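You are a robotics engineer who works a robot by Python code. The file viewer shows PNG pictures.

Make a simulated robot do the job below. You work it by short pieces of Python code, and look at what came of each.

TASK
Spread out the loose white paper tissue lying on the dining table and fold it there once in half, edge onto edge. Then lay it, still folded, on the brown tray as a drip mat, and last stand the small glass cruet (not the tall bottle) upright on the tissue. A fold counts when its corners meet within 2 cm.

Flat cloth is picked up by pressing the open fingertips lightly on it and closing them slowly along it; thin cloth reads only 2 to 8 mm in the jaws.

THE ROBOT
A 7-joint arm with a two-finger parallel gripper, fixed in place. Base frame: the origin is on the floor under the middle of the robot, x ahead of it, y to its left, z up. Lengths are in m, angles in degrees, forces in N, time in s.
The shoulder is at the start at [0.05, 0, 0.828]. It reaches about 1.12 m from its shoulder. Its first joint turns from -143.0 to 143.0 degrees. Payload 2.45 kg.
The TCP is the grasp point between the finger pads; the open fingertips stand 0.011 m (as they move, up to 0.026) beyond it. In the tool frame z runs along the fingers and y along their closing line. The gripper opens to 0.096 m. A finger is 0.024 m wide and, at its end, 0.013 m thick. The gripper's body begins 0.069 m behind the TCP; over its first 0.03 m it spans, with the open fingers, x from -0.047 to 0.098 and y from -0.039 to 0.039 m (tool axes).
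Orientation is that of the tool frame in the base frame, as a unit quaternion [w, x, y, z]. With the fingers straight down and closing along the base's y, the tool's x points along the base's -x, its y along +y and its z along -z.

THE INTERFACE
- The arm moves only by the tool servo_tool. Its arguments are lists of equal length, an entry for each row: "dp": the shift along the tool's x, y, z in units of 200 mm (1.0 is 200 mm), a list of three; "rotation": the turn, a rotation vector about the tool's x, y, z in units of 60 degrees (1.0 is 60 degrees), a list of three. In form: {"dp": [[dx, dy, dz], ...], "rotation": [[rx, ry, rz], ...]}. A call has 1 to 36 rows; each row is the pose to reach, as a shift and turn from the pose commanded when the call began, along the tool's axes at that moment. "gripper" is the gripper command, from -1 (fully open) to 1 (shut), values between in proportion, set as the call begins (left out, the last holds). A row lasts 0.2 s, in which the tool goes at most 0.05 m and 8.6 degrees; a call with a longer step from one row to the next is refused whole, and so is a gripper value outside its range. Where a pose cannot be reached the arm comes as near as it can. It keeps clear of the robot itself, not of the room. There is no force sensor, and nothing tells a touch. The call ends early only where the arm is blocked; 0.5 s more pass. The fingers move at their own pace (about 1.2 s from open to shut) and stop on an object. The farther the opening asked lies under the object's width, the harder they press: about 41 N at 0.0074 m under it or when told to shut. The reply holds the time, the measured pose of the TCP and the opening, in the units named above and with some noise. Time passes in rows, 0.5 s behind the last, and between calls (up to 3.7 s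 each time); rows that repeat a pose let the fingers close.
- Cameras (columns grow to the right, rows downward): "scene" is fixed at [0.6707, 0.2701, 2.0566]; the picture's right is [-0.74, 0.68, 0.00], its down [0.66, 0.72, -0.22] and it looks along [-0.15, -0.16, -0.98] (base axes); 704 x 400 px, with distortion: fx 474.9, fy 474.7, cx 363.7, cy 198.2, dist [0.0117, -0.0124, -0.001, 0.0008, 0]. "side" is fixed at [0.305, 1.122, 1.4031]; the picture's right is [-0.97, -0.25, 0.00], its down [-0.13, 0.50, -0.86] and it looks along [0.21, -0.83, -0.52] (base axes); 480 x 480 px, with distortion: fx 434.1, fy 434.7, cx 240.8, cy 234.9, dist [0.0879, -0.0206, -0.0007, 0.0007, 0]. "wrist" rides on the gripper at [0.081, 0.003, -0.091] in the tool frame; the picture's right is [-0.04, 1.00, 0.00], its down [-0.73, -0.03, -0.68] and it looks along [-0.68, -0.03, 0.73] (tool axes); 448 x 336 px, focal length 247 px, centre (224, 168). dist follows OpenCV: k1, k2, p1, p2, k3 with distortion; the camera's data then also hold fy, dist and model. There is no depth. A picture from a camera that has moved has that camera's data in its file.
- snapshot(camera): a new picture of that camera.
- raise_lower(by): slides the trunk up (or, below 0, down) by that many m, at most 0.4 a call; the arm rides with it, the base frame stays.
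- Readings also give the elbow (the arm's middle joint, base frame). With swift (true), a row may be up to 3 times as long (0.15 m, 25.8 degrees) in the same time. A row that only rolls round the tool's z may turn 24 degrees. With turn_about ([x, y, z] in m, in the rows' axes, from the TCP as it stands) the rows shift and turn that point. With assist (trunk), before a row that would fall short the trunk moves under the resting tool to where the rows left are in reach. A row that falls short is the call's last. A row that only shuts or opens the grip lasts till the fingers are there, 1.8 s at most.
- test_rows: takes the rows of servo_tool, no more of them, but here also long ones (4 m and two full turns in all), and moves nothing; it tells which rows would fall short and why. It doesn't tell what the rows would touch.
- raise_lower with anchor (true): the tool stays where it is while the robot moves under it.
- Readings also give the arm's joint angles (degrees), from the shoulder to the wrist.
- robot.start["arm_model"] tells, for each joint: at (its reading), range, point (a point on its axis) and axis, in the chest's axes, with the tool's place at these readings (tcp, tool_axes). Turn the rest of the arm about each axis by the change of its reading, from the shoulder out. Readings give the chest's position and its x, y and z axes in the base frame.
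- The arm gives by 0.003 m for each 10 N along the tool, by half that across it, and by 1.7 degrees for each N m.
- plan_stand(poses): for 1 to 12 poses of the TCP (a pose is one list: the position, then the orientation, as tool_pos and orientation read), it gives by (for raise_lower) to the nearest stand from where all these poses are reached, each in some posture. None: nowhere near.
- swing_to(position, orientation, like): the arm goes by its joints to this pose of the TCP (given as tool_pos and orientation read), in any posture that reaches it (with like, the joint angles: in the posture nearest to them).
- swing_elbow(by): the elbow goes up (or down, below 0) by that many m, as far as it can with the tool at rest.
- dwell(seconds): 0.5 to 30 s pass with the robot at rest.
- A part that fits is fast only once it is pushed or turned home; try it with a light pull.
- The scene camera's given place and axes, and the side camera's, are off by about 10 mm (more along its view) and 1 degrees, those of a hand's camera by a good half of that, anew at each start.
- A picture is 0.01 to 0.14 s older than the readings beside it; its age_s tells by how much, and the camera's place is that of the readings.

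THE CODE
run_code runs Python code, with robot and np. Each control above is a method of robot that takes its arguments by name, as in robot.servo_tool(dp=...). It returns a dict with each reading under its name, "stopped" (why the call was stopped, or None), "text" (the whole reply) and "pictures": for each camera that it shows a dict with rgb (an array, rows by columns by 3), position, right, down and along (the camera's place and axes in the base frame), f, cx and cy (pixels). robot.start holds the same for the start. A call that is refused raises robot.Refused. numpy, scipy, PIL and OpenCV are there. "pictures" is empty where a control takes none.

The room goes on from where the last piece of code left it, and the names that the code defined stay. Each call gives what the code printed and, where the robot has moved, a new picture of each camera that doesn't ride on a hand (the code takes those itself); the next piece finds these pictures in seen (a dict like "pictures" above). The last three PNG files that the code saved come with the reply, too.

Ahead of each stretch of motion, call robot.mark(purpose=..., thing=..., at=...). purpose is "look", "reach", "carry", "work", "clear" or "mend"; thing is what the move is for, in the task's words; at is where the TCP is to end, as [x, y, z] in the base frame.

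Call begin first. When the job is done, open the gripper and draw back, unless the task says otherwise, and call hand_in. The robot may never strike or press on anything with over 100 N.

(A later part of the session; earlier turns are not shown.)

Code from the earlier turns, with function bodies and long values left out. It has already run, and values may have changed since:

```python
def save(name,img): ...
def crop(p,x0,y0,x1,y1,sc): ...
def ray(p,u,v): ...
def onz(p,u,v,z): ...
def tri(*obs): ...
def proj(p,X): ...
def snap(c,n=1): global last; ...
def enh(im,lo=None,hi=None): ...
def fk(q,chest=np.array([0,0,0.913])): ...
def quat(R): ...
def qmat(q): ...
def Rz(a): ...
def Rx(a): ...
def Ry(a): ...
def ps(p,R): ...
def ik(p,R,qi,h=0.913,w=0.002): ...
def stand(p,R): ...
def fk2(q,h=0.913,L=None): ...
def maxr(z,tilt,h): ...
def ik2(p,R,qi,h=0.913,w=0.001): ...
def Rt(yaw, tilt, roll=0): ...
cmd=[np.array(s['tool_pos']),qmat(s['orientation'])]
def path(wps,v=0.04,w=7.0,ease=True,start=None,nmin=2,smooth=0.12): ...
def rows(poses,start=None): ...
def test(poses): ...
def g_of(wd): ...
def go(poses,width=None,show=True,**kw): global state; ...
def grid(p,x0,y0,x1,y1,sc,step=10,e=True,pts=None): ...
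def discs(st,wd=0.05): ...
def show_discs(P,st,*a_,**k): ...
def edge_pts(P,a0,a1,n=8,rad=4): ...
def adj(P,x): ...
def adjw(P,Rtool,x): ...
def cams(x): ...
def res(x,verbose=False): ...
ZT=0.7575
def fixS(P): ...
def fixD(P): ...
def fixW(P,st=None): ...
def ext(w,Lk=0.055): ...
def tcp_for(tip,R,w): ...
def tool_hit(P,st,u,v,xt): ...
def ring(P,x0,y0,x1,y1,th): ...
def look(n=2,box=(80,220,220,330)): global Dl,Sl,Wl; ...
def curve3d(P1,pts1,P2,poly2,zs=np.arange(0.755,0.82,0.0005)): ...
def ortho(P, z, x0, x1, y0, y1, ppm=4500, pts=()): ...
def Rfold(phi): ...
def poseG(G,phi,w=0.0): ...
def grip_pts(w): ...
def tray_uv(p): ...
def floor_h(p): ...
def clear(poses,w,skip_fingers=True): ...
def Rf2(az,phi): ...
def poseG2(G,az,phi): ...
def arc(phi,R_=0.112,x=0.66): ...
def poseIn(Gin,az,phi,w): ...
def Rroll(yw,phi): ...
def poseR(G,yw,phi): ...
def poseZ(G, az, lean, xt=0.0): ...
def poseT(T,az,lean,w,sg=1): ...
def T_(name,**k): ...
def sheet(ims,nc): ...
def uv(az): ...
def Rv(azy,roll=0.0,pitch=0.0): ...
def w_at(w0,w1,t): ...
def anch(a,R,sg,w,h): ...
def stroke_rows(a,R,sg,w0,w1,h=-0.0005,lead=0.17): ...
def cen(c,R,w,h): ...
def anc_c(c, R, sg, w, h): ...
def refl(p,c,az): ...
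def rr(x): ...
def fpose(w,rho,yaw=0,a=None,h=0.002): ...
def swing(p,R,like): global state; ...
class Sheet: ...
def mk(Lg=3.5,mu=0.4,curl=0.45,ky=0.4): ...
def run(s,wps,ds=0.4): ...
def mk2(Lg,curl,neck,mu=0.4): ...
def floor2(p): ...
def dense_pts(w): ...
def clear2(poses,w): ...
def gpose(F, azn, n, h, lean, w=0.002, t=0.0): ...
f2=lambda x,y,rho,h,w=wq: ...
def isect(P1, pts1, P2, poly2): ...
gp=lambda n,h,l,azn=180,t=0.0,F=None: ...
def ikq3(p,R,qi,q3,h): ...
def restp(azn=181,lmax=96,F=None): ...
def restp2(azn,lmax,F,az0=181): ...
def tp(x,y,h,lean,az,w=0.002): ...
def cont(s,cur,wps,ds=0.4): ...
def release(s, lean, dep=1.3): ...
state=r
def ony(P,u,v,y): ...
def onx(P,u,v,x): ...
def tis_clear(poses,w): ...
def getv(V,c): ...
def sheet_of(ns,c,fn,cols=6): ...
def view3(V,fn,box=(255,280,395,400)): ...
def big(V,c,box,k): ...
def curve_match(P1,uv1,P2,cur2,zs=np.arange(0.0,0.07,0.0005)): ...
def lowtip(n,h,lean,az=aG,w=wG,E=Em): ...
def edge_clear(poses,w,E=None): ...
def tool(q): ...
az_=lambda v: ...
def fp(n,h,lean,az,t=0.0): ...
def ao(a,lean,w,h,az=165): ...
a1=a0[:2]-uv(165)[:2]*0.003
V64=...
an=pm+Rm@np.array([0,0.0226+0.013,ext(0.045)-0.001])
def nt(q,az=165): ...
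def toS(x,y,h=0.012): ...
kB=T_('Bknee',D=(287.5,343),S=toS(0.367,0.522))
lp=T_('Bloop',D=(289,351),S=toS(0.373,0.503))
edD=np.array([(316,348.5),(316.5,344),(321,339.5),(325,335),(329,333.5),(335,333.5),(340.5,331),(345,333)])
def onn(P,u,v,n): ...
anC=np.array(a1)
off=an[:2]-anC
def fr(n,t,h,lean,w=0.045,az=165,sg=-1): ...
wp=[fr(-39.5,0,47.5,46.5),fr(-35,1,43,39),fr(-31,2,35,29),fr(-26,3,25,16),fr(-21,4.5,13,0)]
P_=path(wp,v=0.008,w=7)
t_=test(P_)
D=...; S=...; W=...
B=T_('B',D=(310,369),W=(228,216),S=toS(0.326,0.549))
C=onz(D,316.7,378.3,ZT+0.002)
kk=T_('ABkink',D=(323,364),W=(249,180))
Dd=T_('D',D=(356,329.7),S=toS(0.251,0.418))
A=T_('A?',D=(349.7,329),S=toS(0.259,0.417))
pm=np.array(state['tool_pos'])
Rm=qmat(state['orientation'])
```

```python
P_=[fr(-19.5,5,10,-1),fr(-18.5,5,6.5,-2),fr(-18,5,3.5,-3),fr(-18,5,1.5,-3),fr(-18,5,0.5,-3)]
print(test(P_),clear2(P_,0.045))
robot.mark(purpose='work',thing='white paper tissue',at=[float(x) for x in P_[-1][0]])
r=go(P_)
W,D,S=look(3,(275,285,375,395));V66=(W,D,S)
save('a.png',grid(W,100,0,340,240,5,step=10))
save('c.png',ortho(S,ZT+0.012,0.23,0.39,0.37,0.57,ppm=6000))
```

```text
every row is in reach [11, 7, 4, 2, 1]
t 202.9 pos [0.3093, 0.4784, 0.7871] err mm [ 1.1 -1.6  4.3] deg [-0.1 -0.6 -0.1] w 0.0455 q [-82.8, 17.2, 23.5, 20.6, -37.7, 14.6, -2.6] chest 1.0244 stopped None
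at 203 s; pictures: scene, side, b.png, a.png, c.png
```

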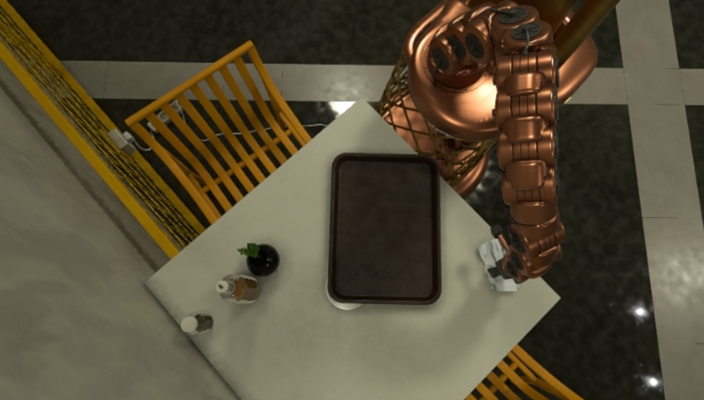

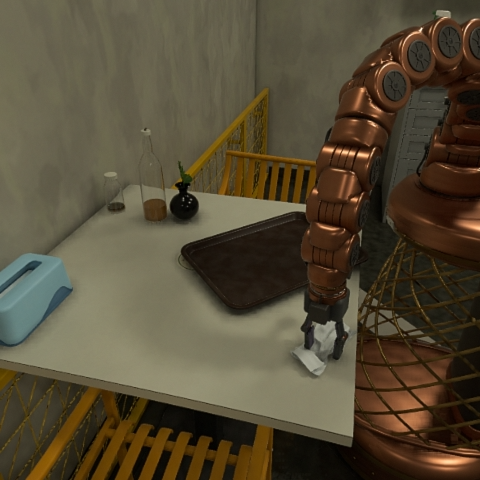

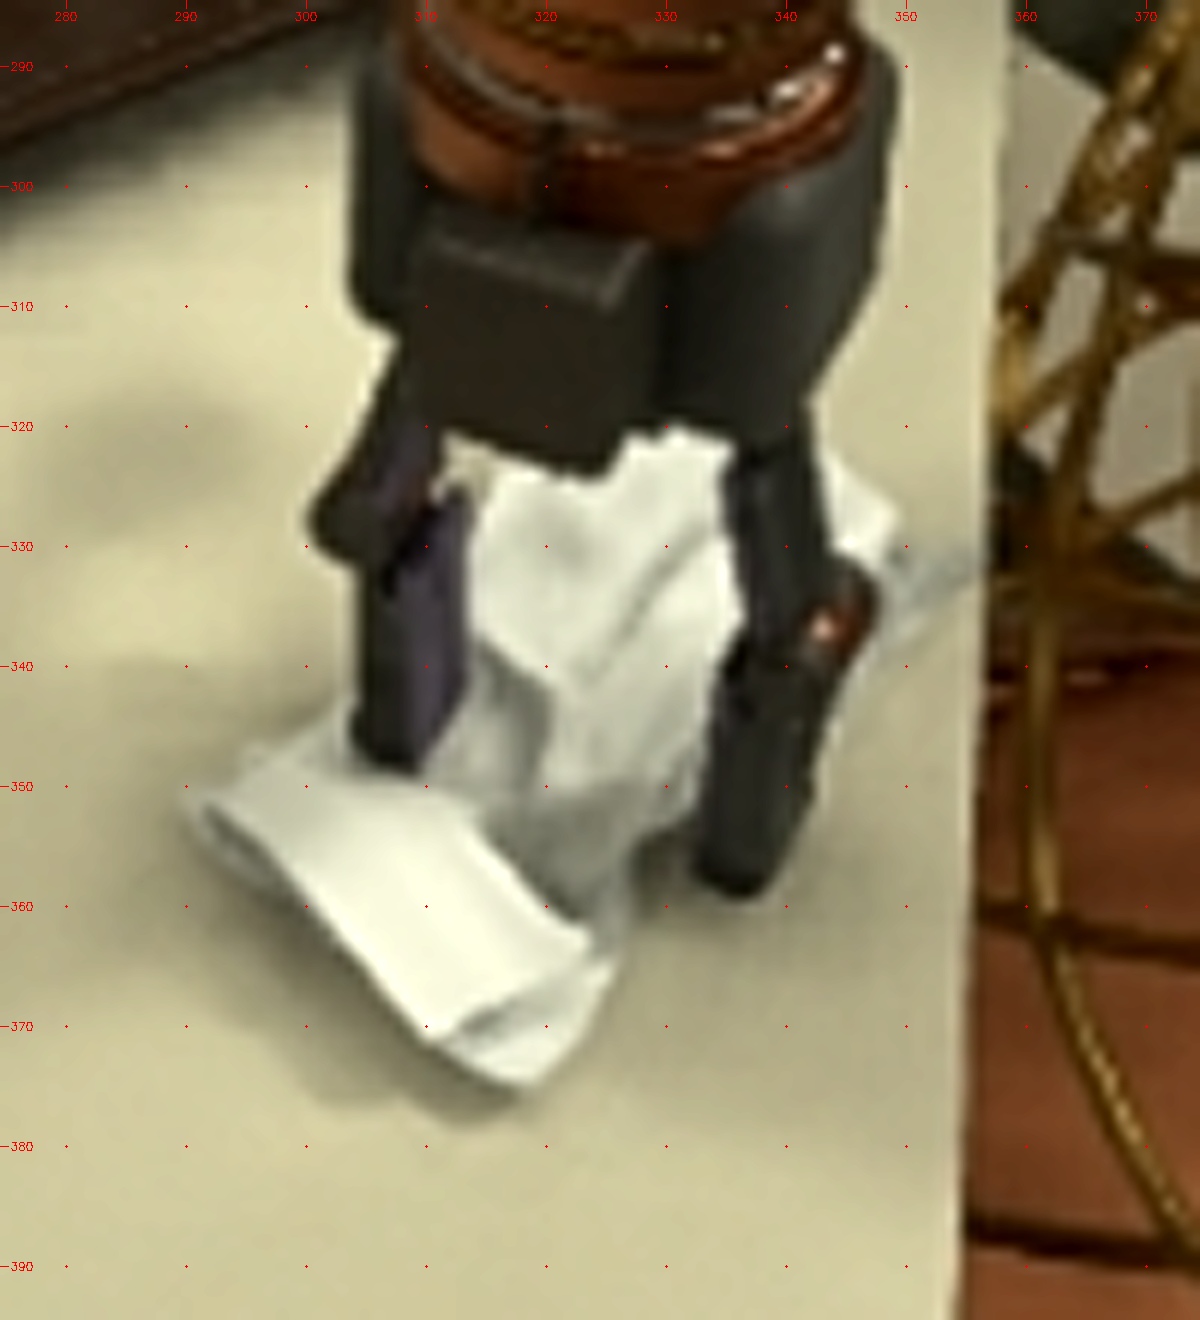

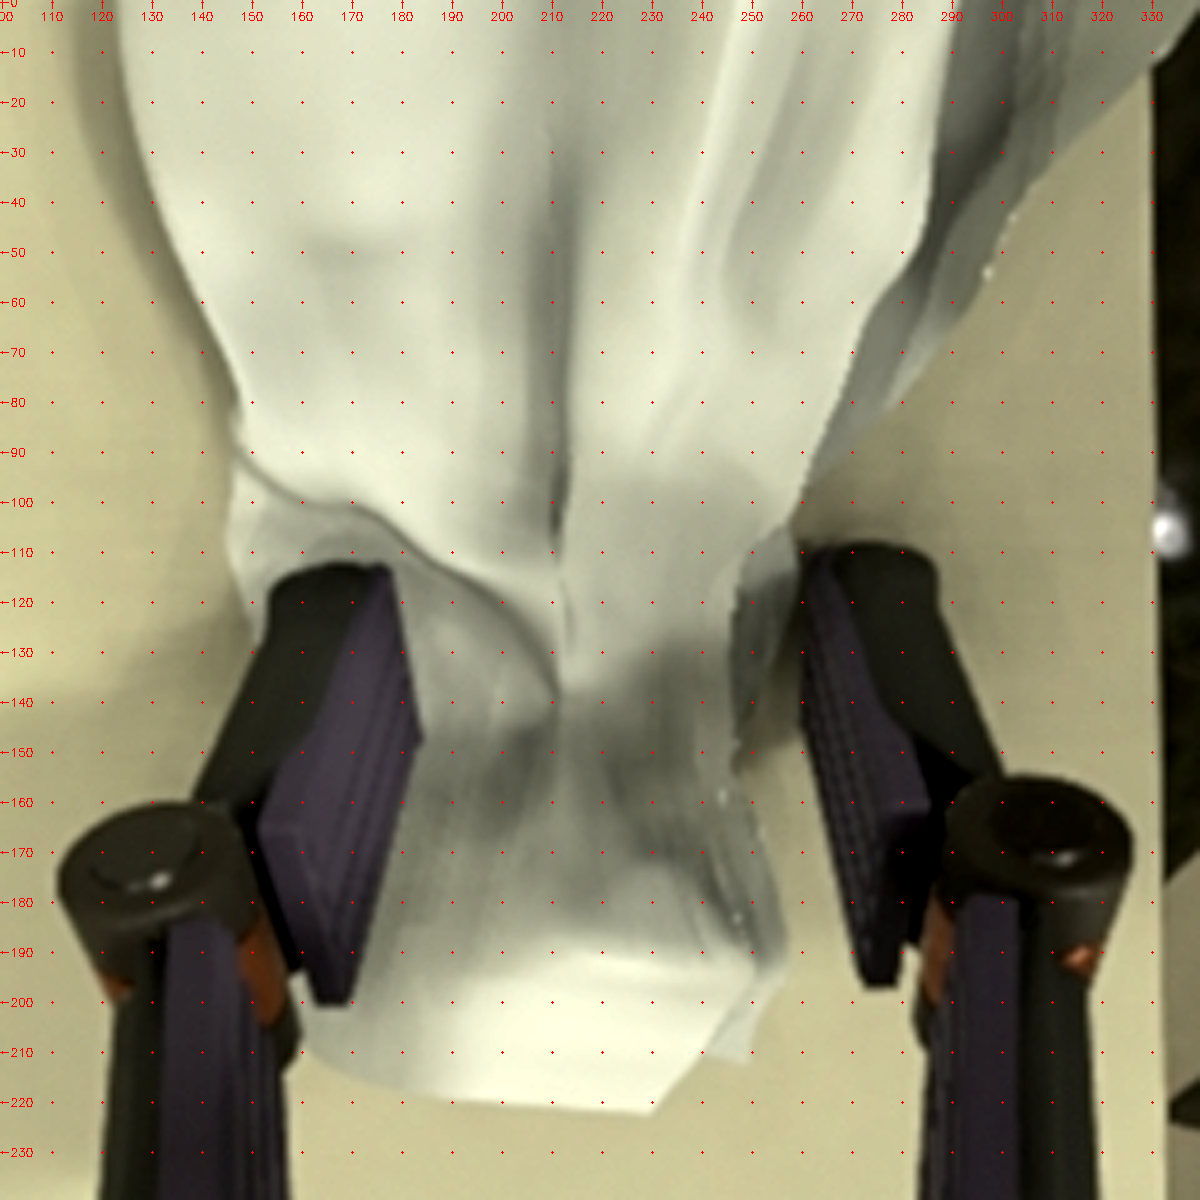

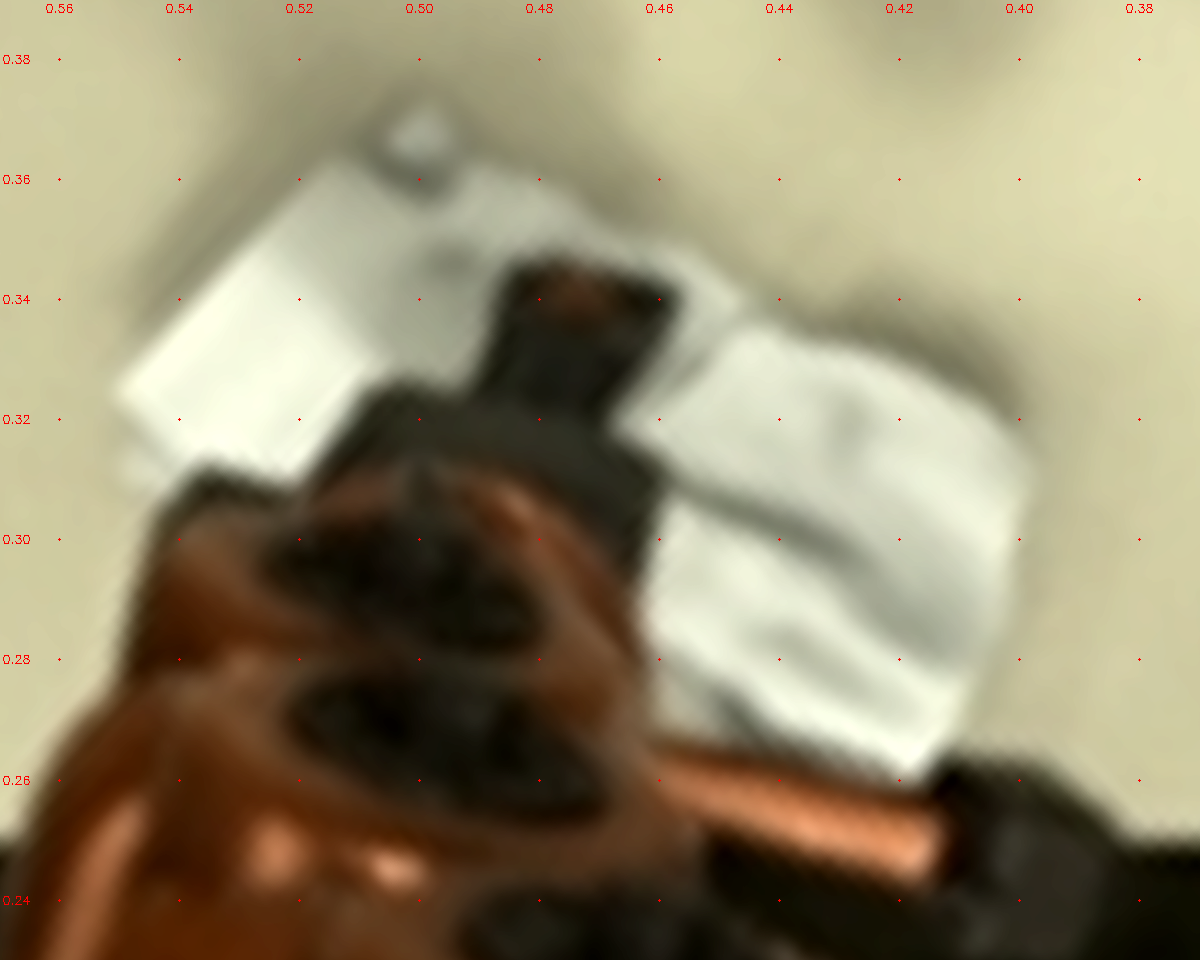

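```python
B=T_('B',D=(310,371.5),W=(230,222),S=toS(0.325,0.551));C=T_('C',D=(319,375.3),W=(249,212));print(nt(B),nt(C),np.linalg.norm(B-C))
Dd=onz(D,357,330,ZT+0.013);A=T_('A?',D=(349.7,328),S=toS(0.26,0.418));print(nt(A),nt(Dd))
T_('Bfold',D=(292,351.5),S=toS(0.363,0.514))
for x,y in [(0.372,0.50),(0.363,0.514),(0.362,0.485),(0.349,0.458),(0.335,0.437),(0.329,0.417),(0.314,0.397)]: print(nt(np.array([x,y,ZT+0.012])))
P_=path([fr(-19,6,22,-3)],v=0.006,w=6)
robot.mark(purpose='work',thing='white paper tissue',at=[float(x) for x in P_[-1][0]])
r=go(P_)
W,D,S=look(3,(275,285,375,395));V67=(W,D,S)
save('a.png',grid(W,100,0,340,240,5,step=10))
save('c.png',ortho(S,ZT+0.012,0.23,0.39,0.37,0.57,ppm=6000))
```

```text
B [0.3256 0.5513 0.773 ] h 16 [0.8 0.9 1. ]
C [0.3097 0.5522 0.7682] h 11 [1.2 1.2]
(6, 79, 16) (22, 76, 11) 0.01666991986316018
A? [0.2608 0.4177 0.7727] h 15 [0.2 0.2]
(34, -67, 15) (48, -71, 13)
Bfold [0.3641 0.5133 0.7737] h 16 [0.1 0.1]
(-52, 42, 12)
(-40, 53, 12)
(-46, 25, 12)
(-41, -5, 12)
(-32, -29, 12)
(-32, -50, 12)
(-23, -73, 12)
t 205.1 pos [0.3097, 0.4775, 0.806] err mm [ 0.3 -3.3  1.7] deg [-0.  -0.3 -0. ] w 0.0452 q [-84.6, 16.2, 25.4, 20.3, -40.3, 15.8, -2.4] chest 1.0247 stopped None
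at 205 s; pictures: scene, side, b.png, a.png, c.png
```

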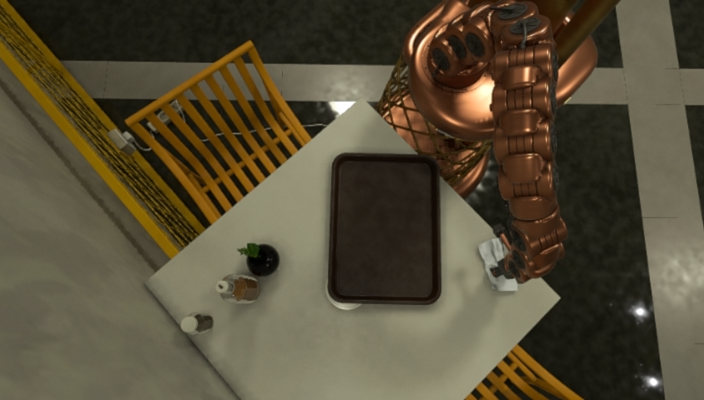

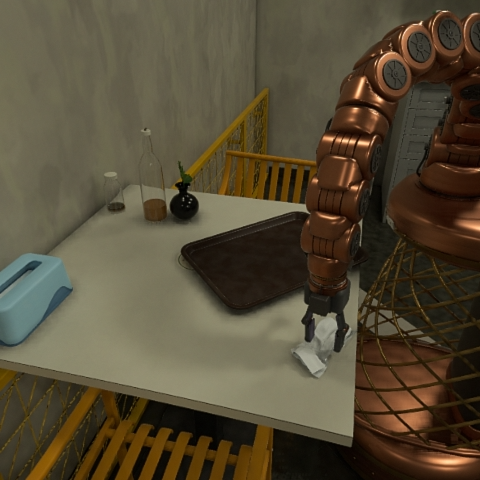

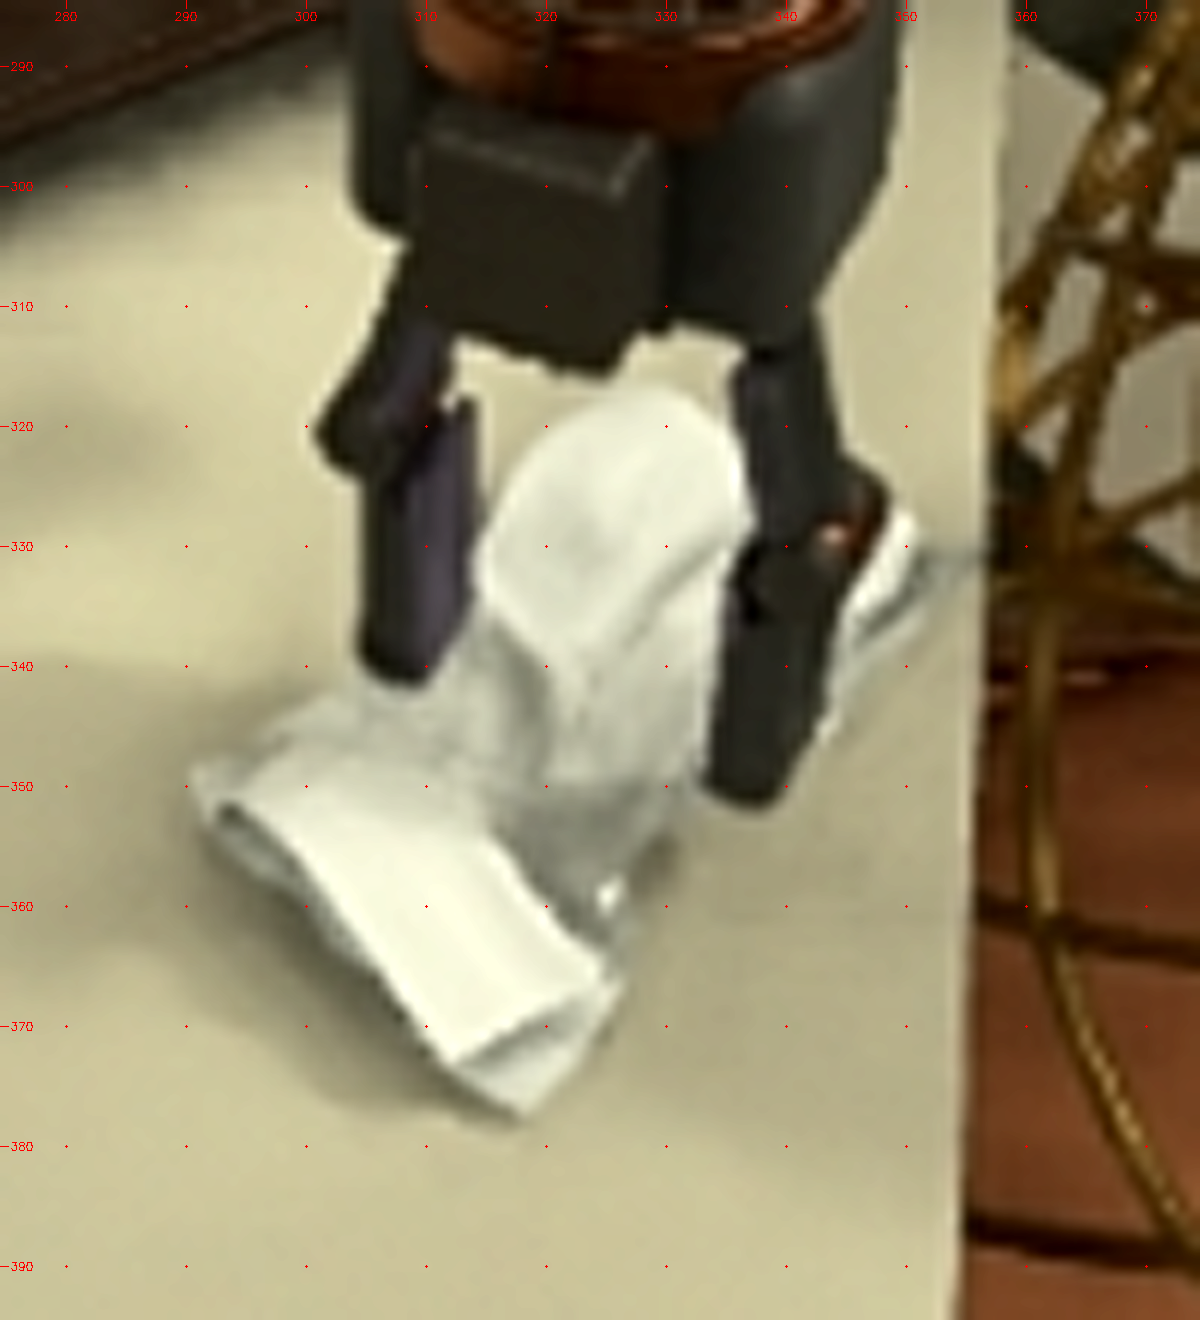

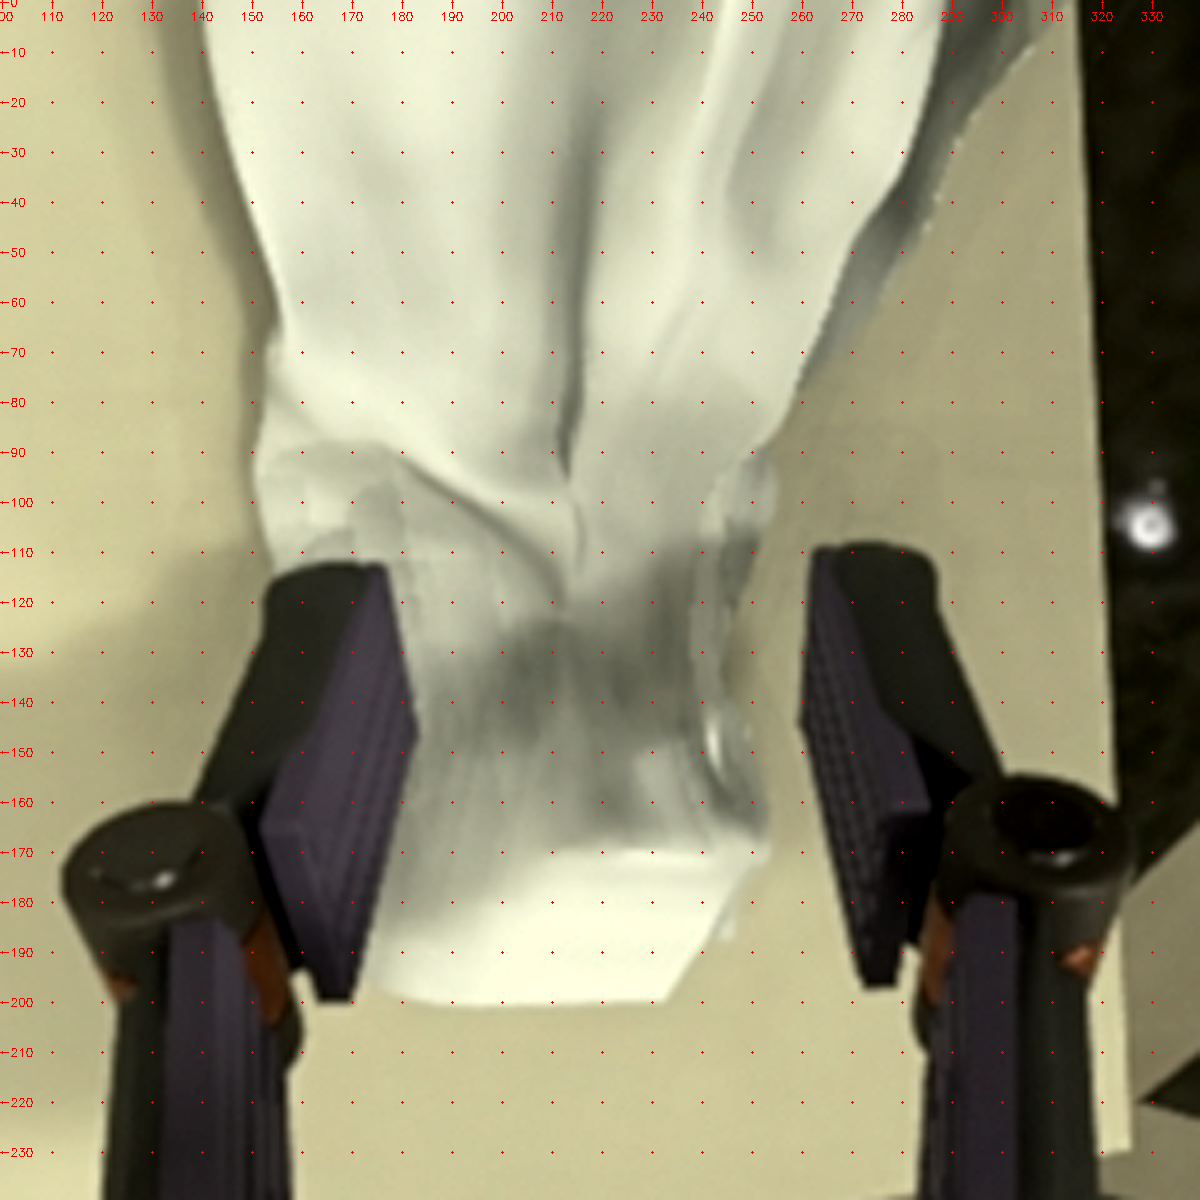

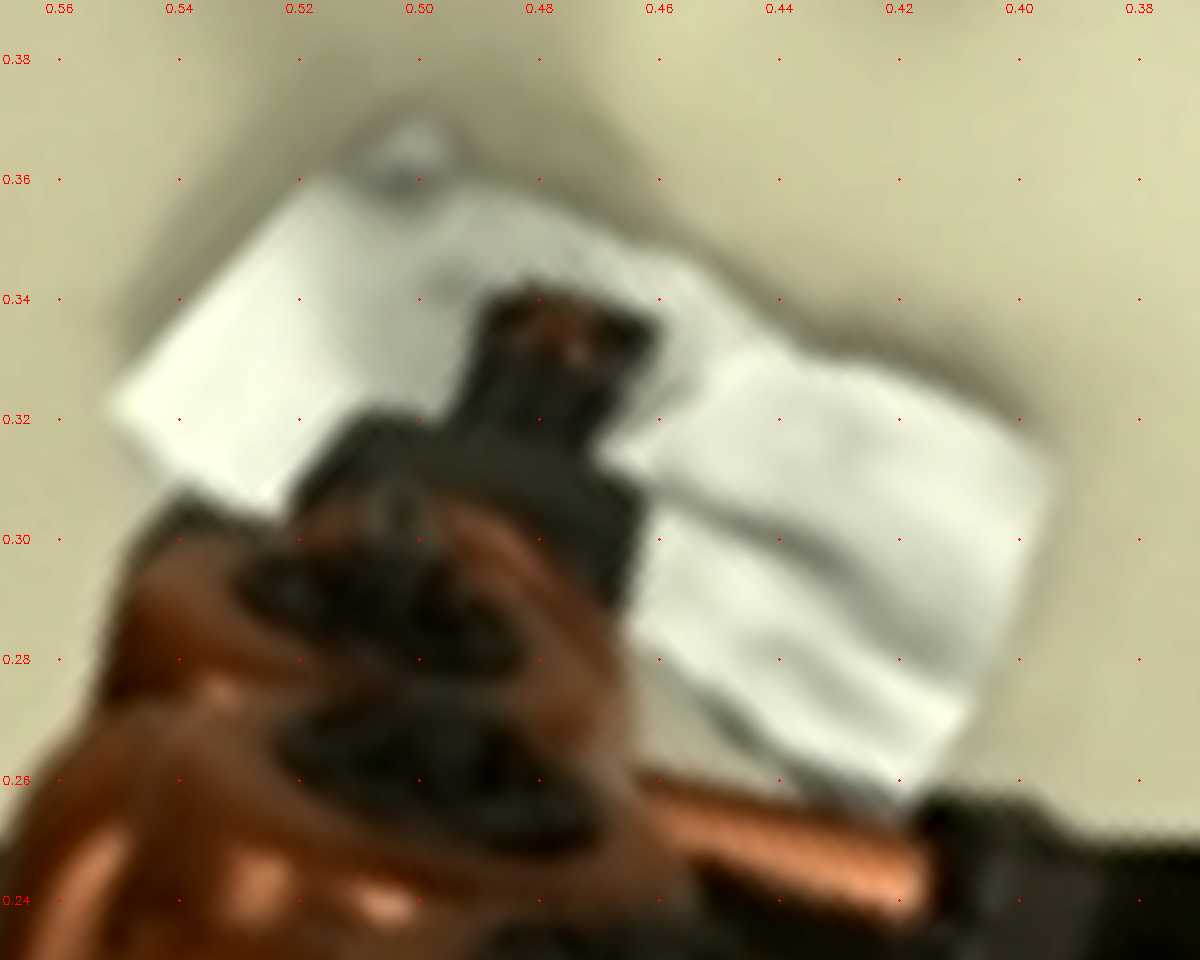

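```python
B=T_('B',D=(312,373.3),W=(232.5,200),S=toS(0.321,0.552));C=T_('C',D=(318.5,377.5),W=(245.5,187));print('B',nt(B),'C',nt(C),np.linalg.norm(B-C))
A=T_('A?',D=(351.3,329.5),S=toS(0.257,0.419));Dd=onz(D,357.5,330.5,ZT+0.012);print('A',nt(A),'D',nt(Dd))
print('Bfold',nt(T_('Bfold',D=(293,351.5),S=toS(0.361,0.516))),'bump',nt(T_('bump',D=(290.5,348),S=toS(0.371,0.499))),'Afold',nt(T_('Afold',D=(328,316.7),S=toS(0.312,0.395))))
print('Bridge',nt(T_('Bridge',D=(302,357.5),W=(190,201))))
save('a.png',grid(D,283,335,335,385,22,step=5))
save('b.png',grid(W,0,0,448,336,3,step=20))
```

```text
B [0.3215 0.5525 0.7705] h 13 [0.6 0.7 0.7]
C [0.3094 0.5516 0.7616] h 4 [0.4 0.4]
B (10, 79, 13) C (22, 75, 4) 0.015065911983287357
A? [0.2572 0.4189 0.7706] h 13 [0.1 0.1]
A (38, -66, 13) D (50, -71, 12)
Bfold [0.3623 0.5149 0.7757] h 18 [0.2 0.2]
bump [0.3697 0.4992 0.7673] h 10 [0.8 0.8]
Afold [0.3092 0.3943 0.7709] h 13 [3.2 3.2]
Bfold (-39, 54, 18) bump (-50, 40, 10) Afold (-19, -77, 13)
Bridge [0.3458 0.5299 0.7817] h 24 [2.9 2.9]
Bridge (-19, 64, 24)
at 205 s; pictures: a.png, b.png
```

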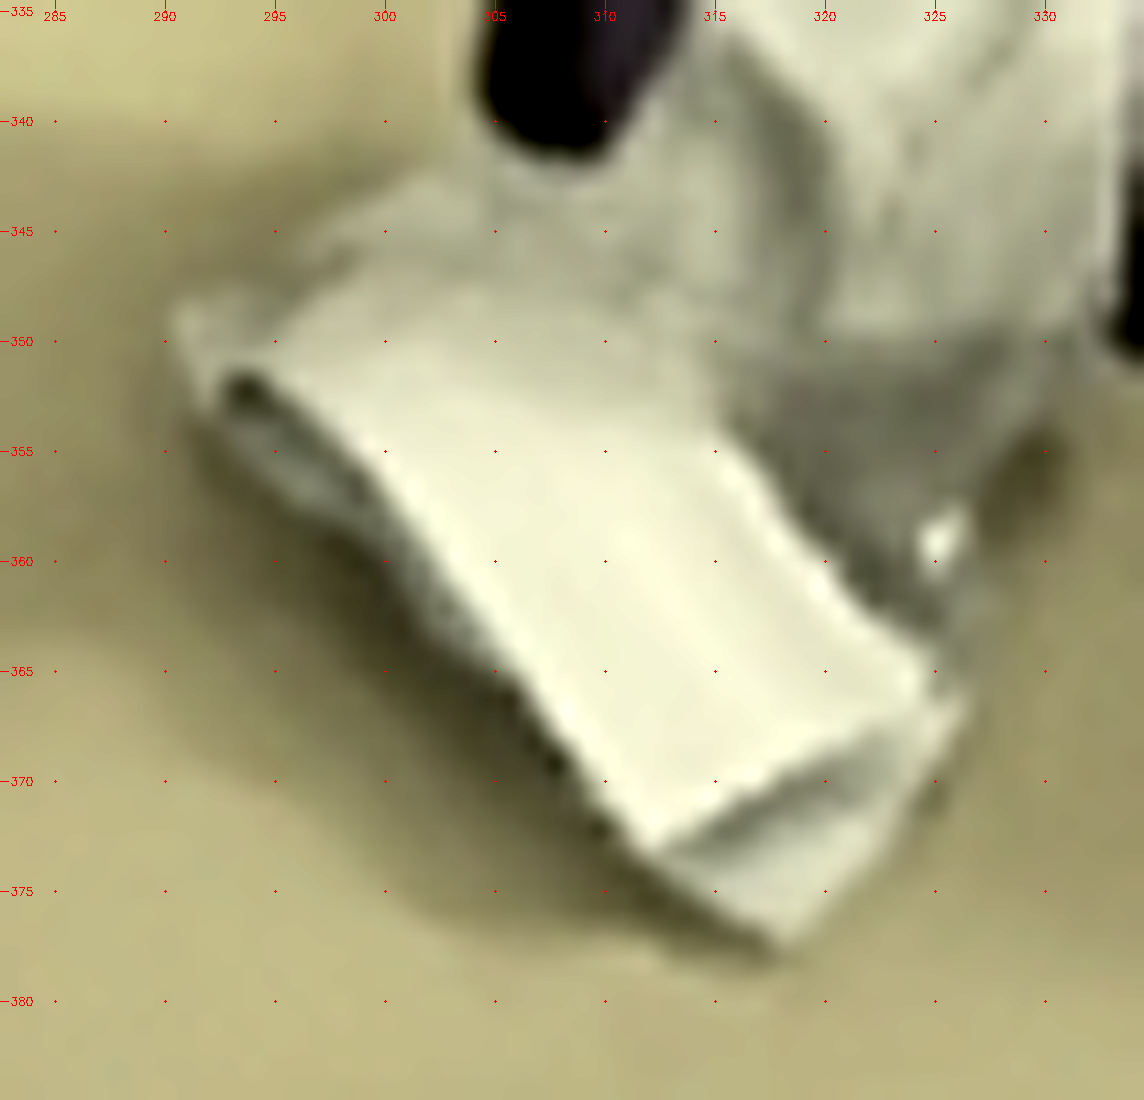

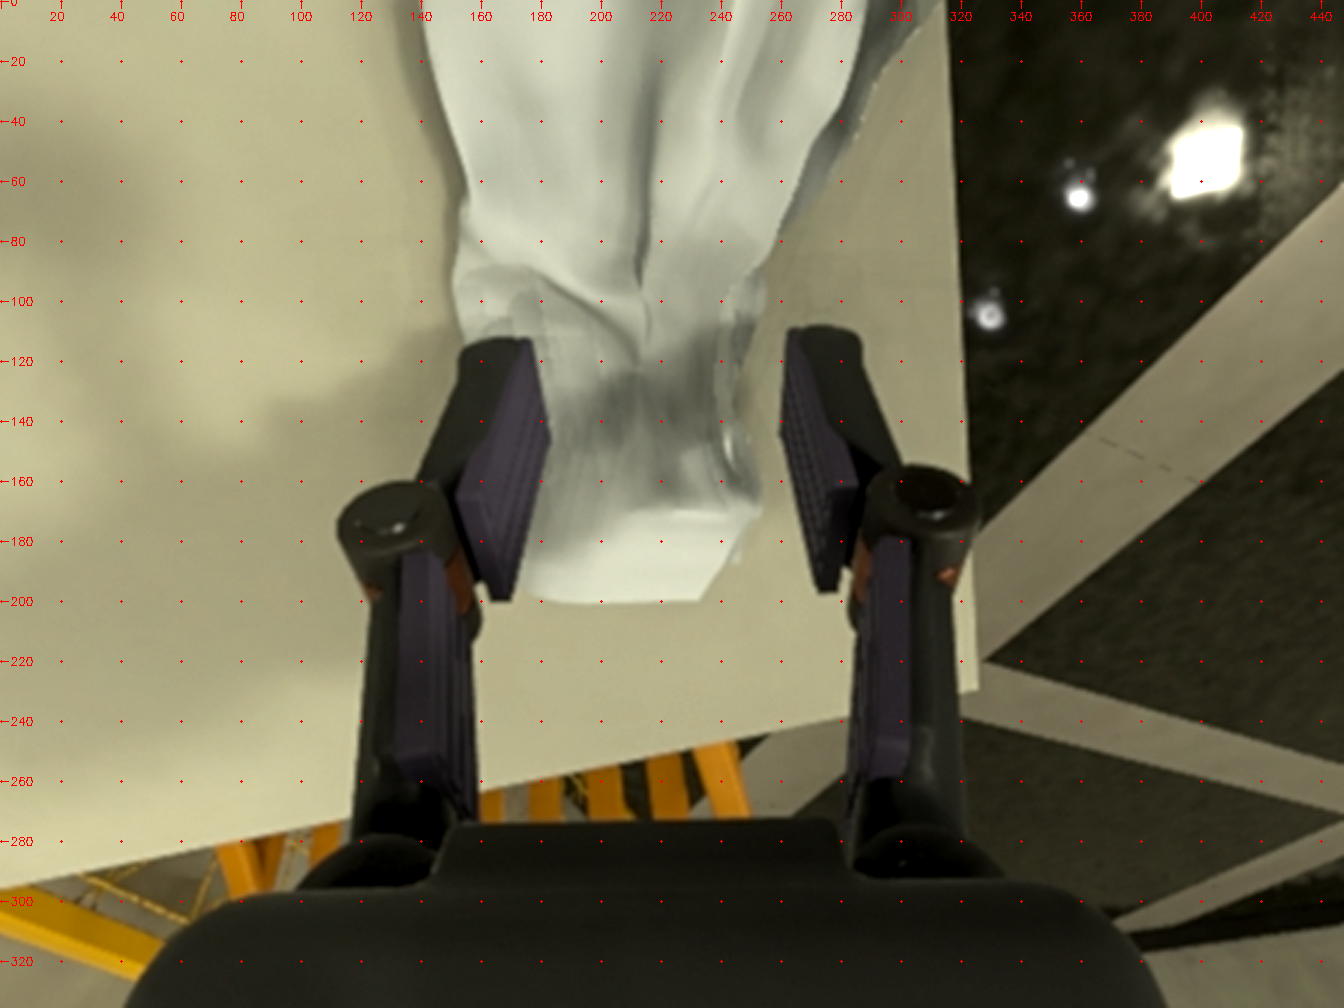

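```python
wp=[fr(-27,26,32,-8),fr(-32,44,29,-10),fr(-31,46,20,-10),fr(-26,47,12,-10),fr(-22,47,7,-10),fr(-22,47,3.0,-10)]
P_=path(wp,v=0.009,w=6);t_=test(P_);print(len(P_),t_,clear2(P_,0.045))
if 'every row' in t_:
    robot.mark(purpose='work',thing='white paper tissue',at=[float(x) for x in P_[-1][0]])
    r=go(P_)
    W,D,S=look(3,(275,285,375,395));V68=(W,D,S)
    save('c.png',ortho(S,ZT+0.012,0.23,0.39,0.37,0.57,ppm=6000))
```

```text
11 every row is in reach [24, 27, 30, 31, 30, 29, 24, 16, 9, 5, 2]
t 207.6 pos [0.3265, 0.5175, 0.7902] err mm [ 0.4 -1.2  2.6] deg [ 0.1 -0.  -0.1] w 0.0452 q [-91.8, 20.0, 28.2, 14.0, -19.3, 19.8, -23.6] chest 1.0248 stopped None
at 208 s; pictures: scene, side, a.png, b.png, c.png
```

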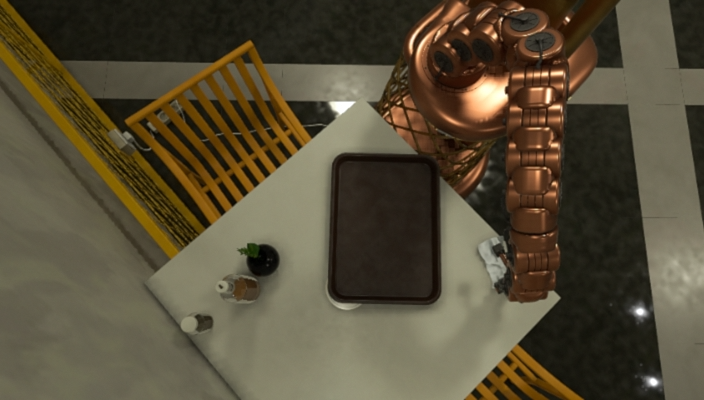

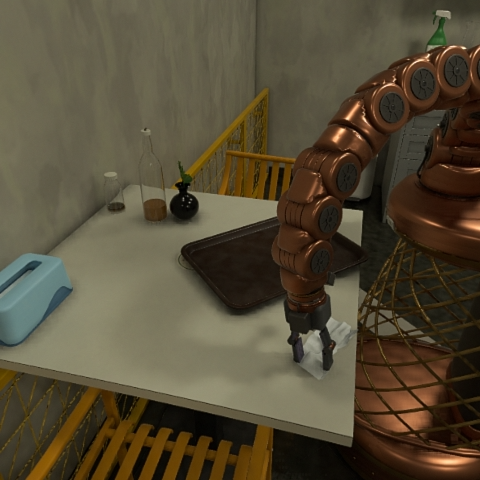

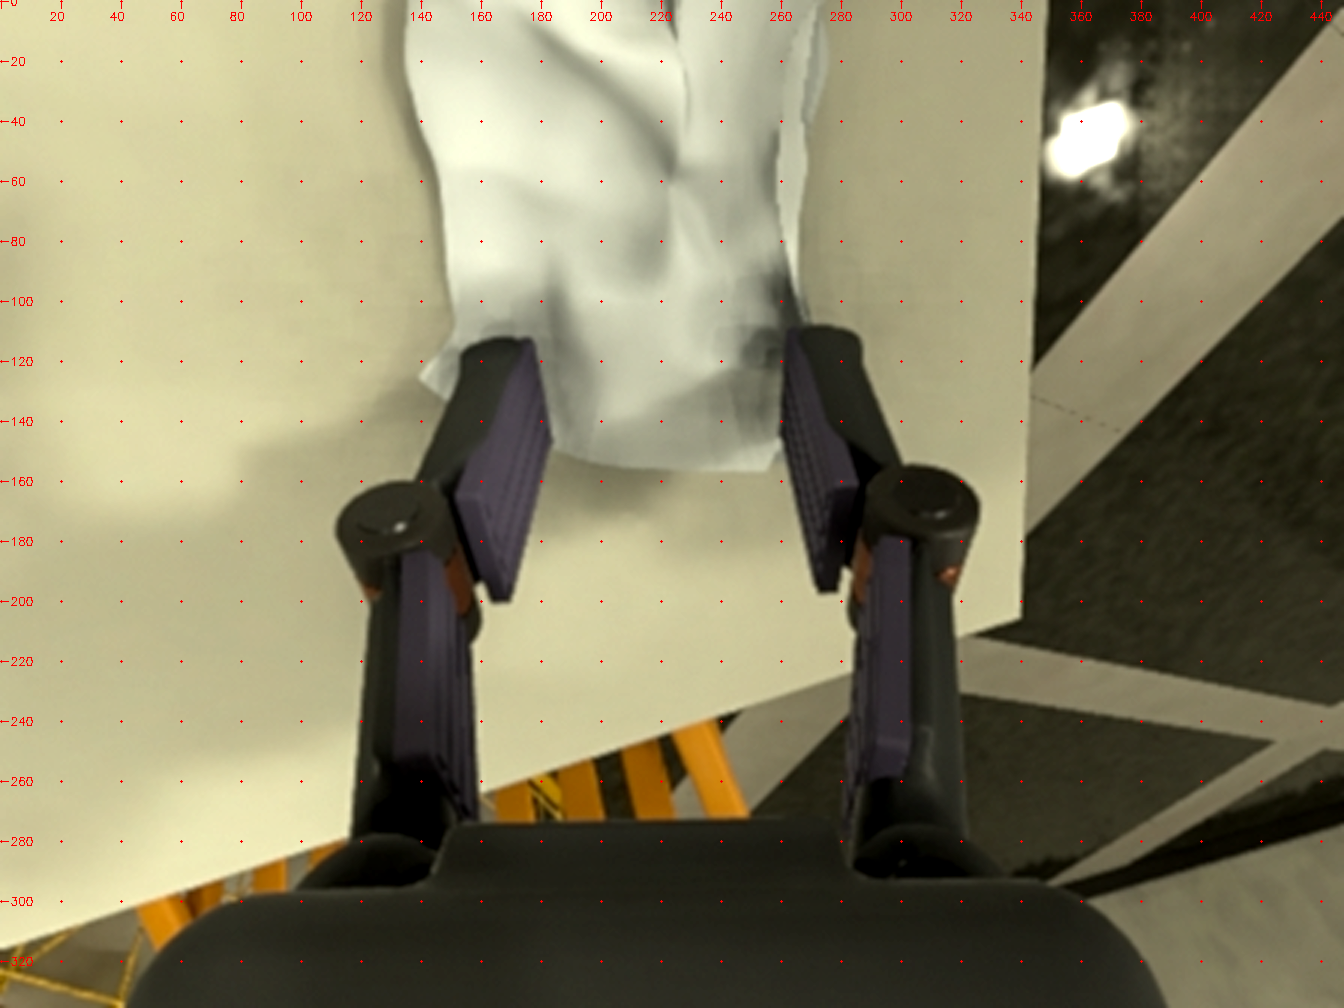

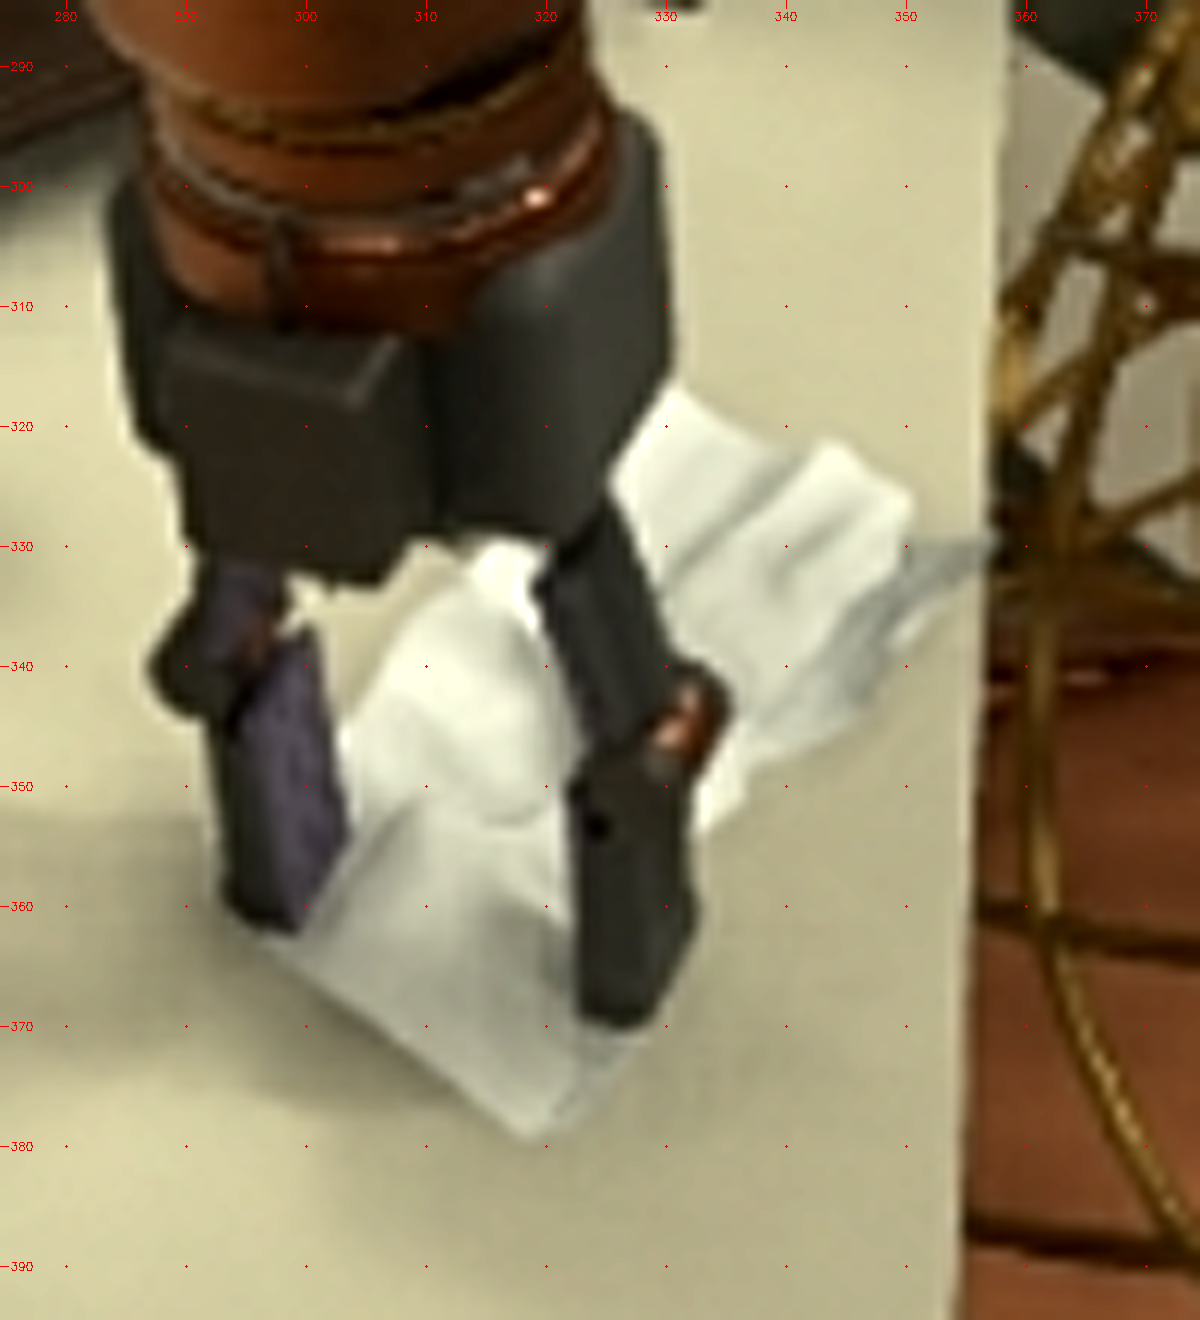

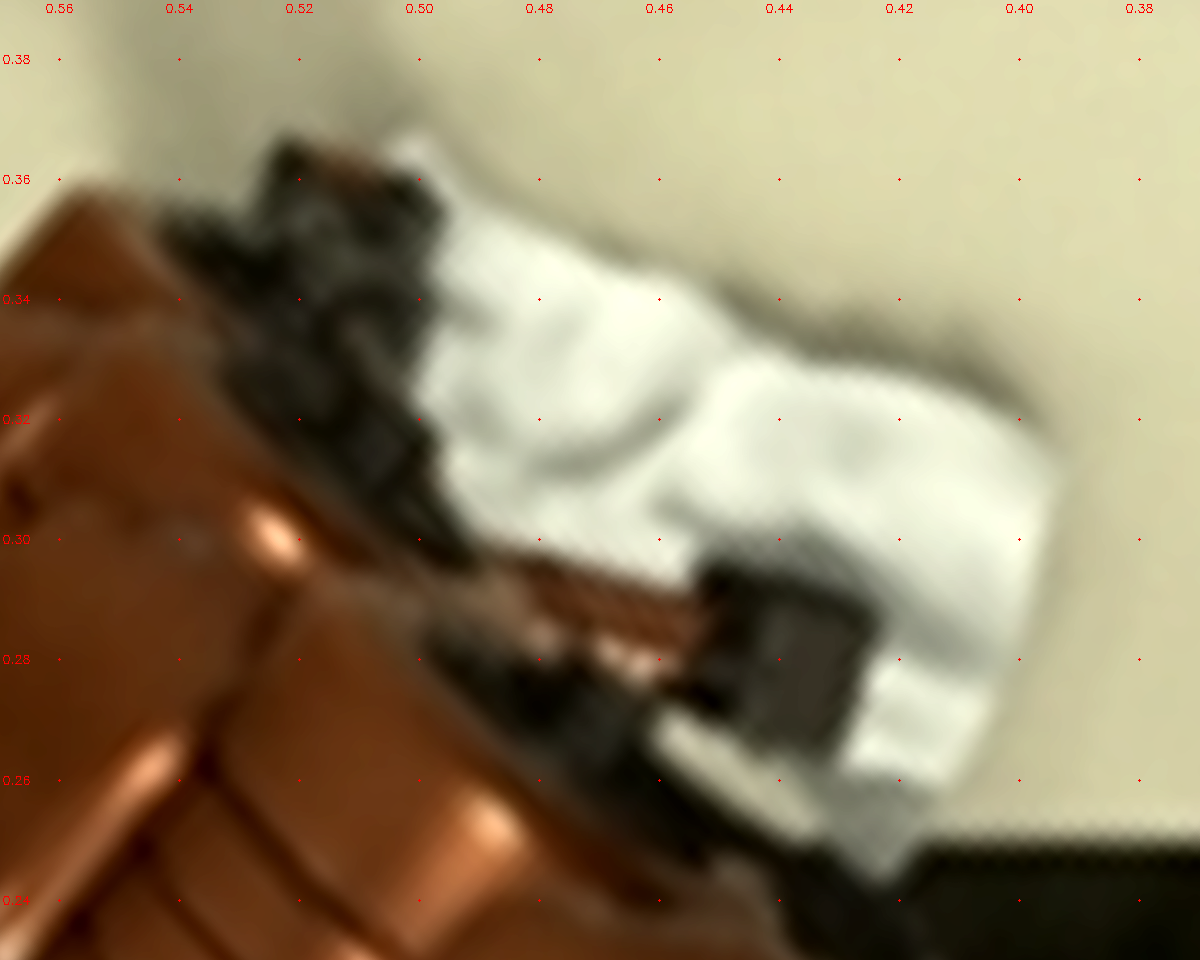

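```python
print('B',nt(T_('B',D=(318.5,379.7),W=(256,157))))
wp=[fr(-23,46,18,-10),fr(-25,30,34,-10),fr(-27,-25,38,-10,az=160),fr(-26,-51,31,-10,az=157),fr(-24,-52,21,-10,az=157),fr(-19,-51,13,-10,az=157),fr(-14,-50,7.5,-10,az=157),fr(-14,-50,3.0,-10,az=157)]
P_=path(wp[:4],v=0.022,w=6,ease=True)[:-1];P_+=path(wp[4:],v=0.008,w=6,start=P_[-1],ease=False);P_+=[P_[-1]]
t_=test(P_);print(len(P_),t_,clear2(P_,0.045))
if 'every row' in t_:
    robot.mark(purpose='work',thing='white paper tissue',at=[float(x) for x in P_[-1][0]])
    r=go(P_)
    W,D,S=look(3,(275,285,375,395));V69=(W,D,S)
    save('c.png',ortho(S,ZT+0.012,0.23,0.39,0.37,0.57,ppm=6000))
```

```text
B [0.3088 0.5551 0.7599] h 2 [0.4 0.4]
B (23, 79, 2)
13 every row is in reach [9, 21, 33, 35, 36, 36, 32, 26, 20, 14, 8, 2, 2]
t 210.5 pos [0.2954, 0.4281, 0.7909] err mm [ 1.3 -1.4  3.3] deg [ 0.2 -0.3 -0.2] w 0.0456 q [-71.9, 15.3, 23.1, 24.6, -37.7, 12.3, 2.2] chest 1.0222 stopped None
at 211 s; pictures: scene, side, a.png, b.png, c.png
```

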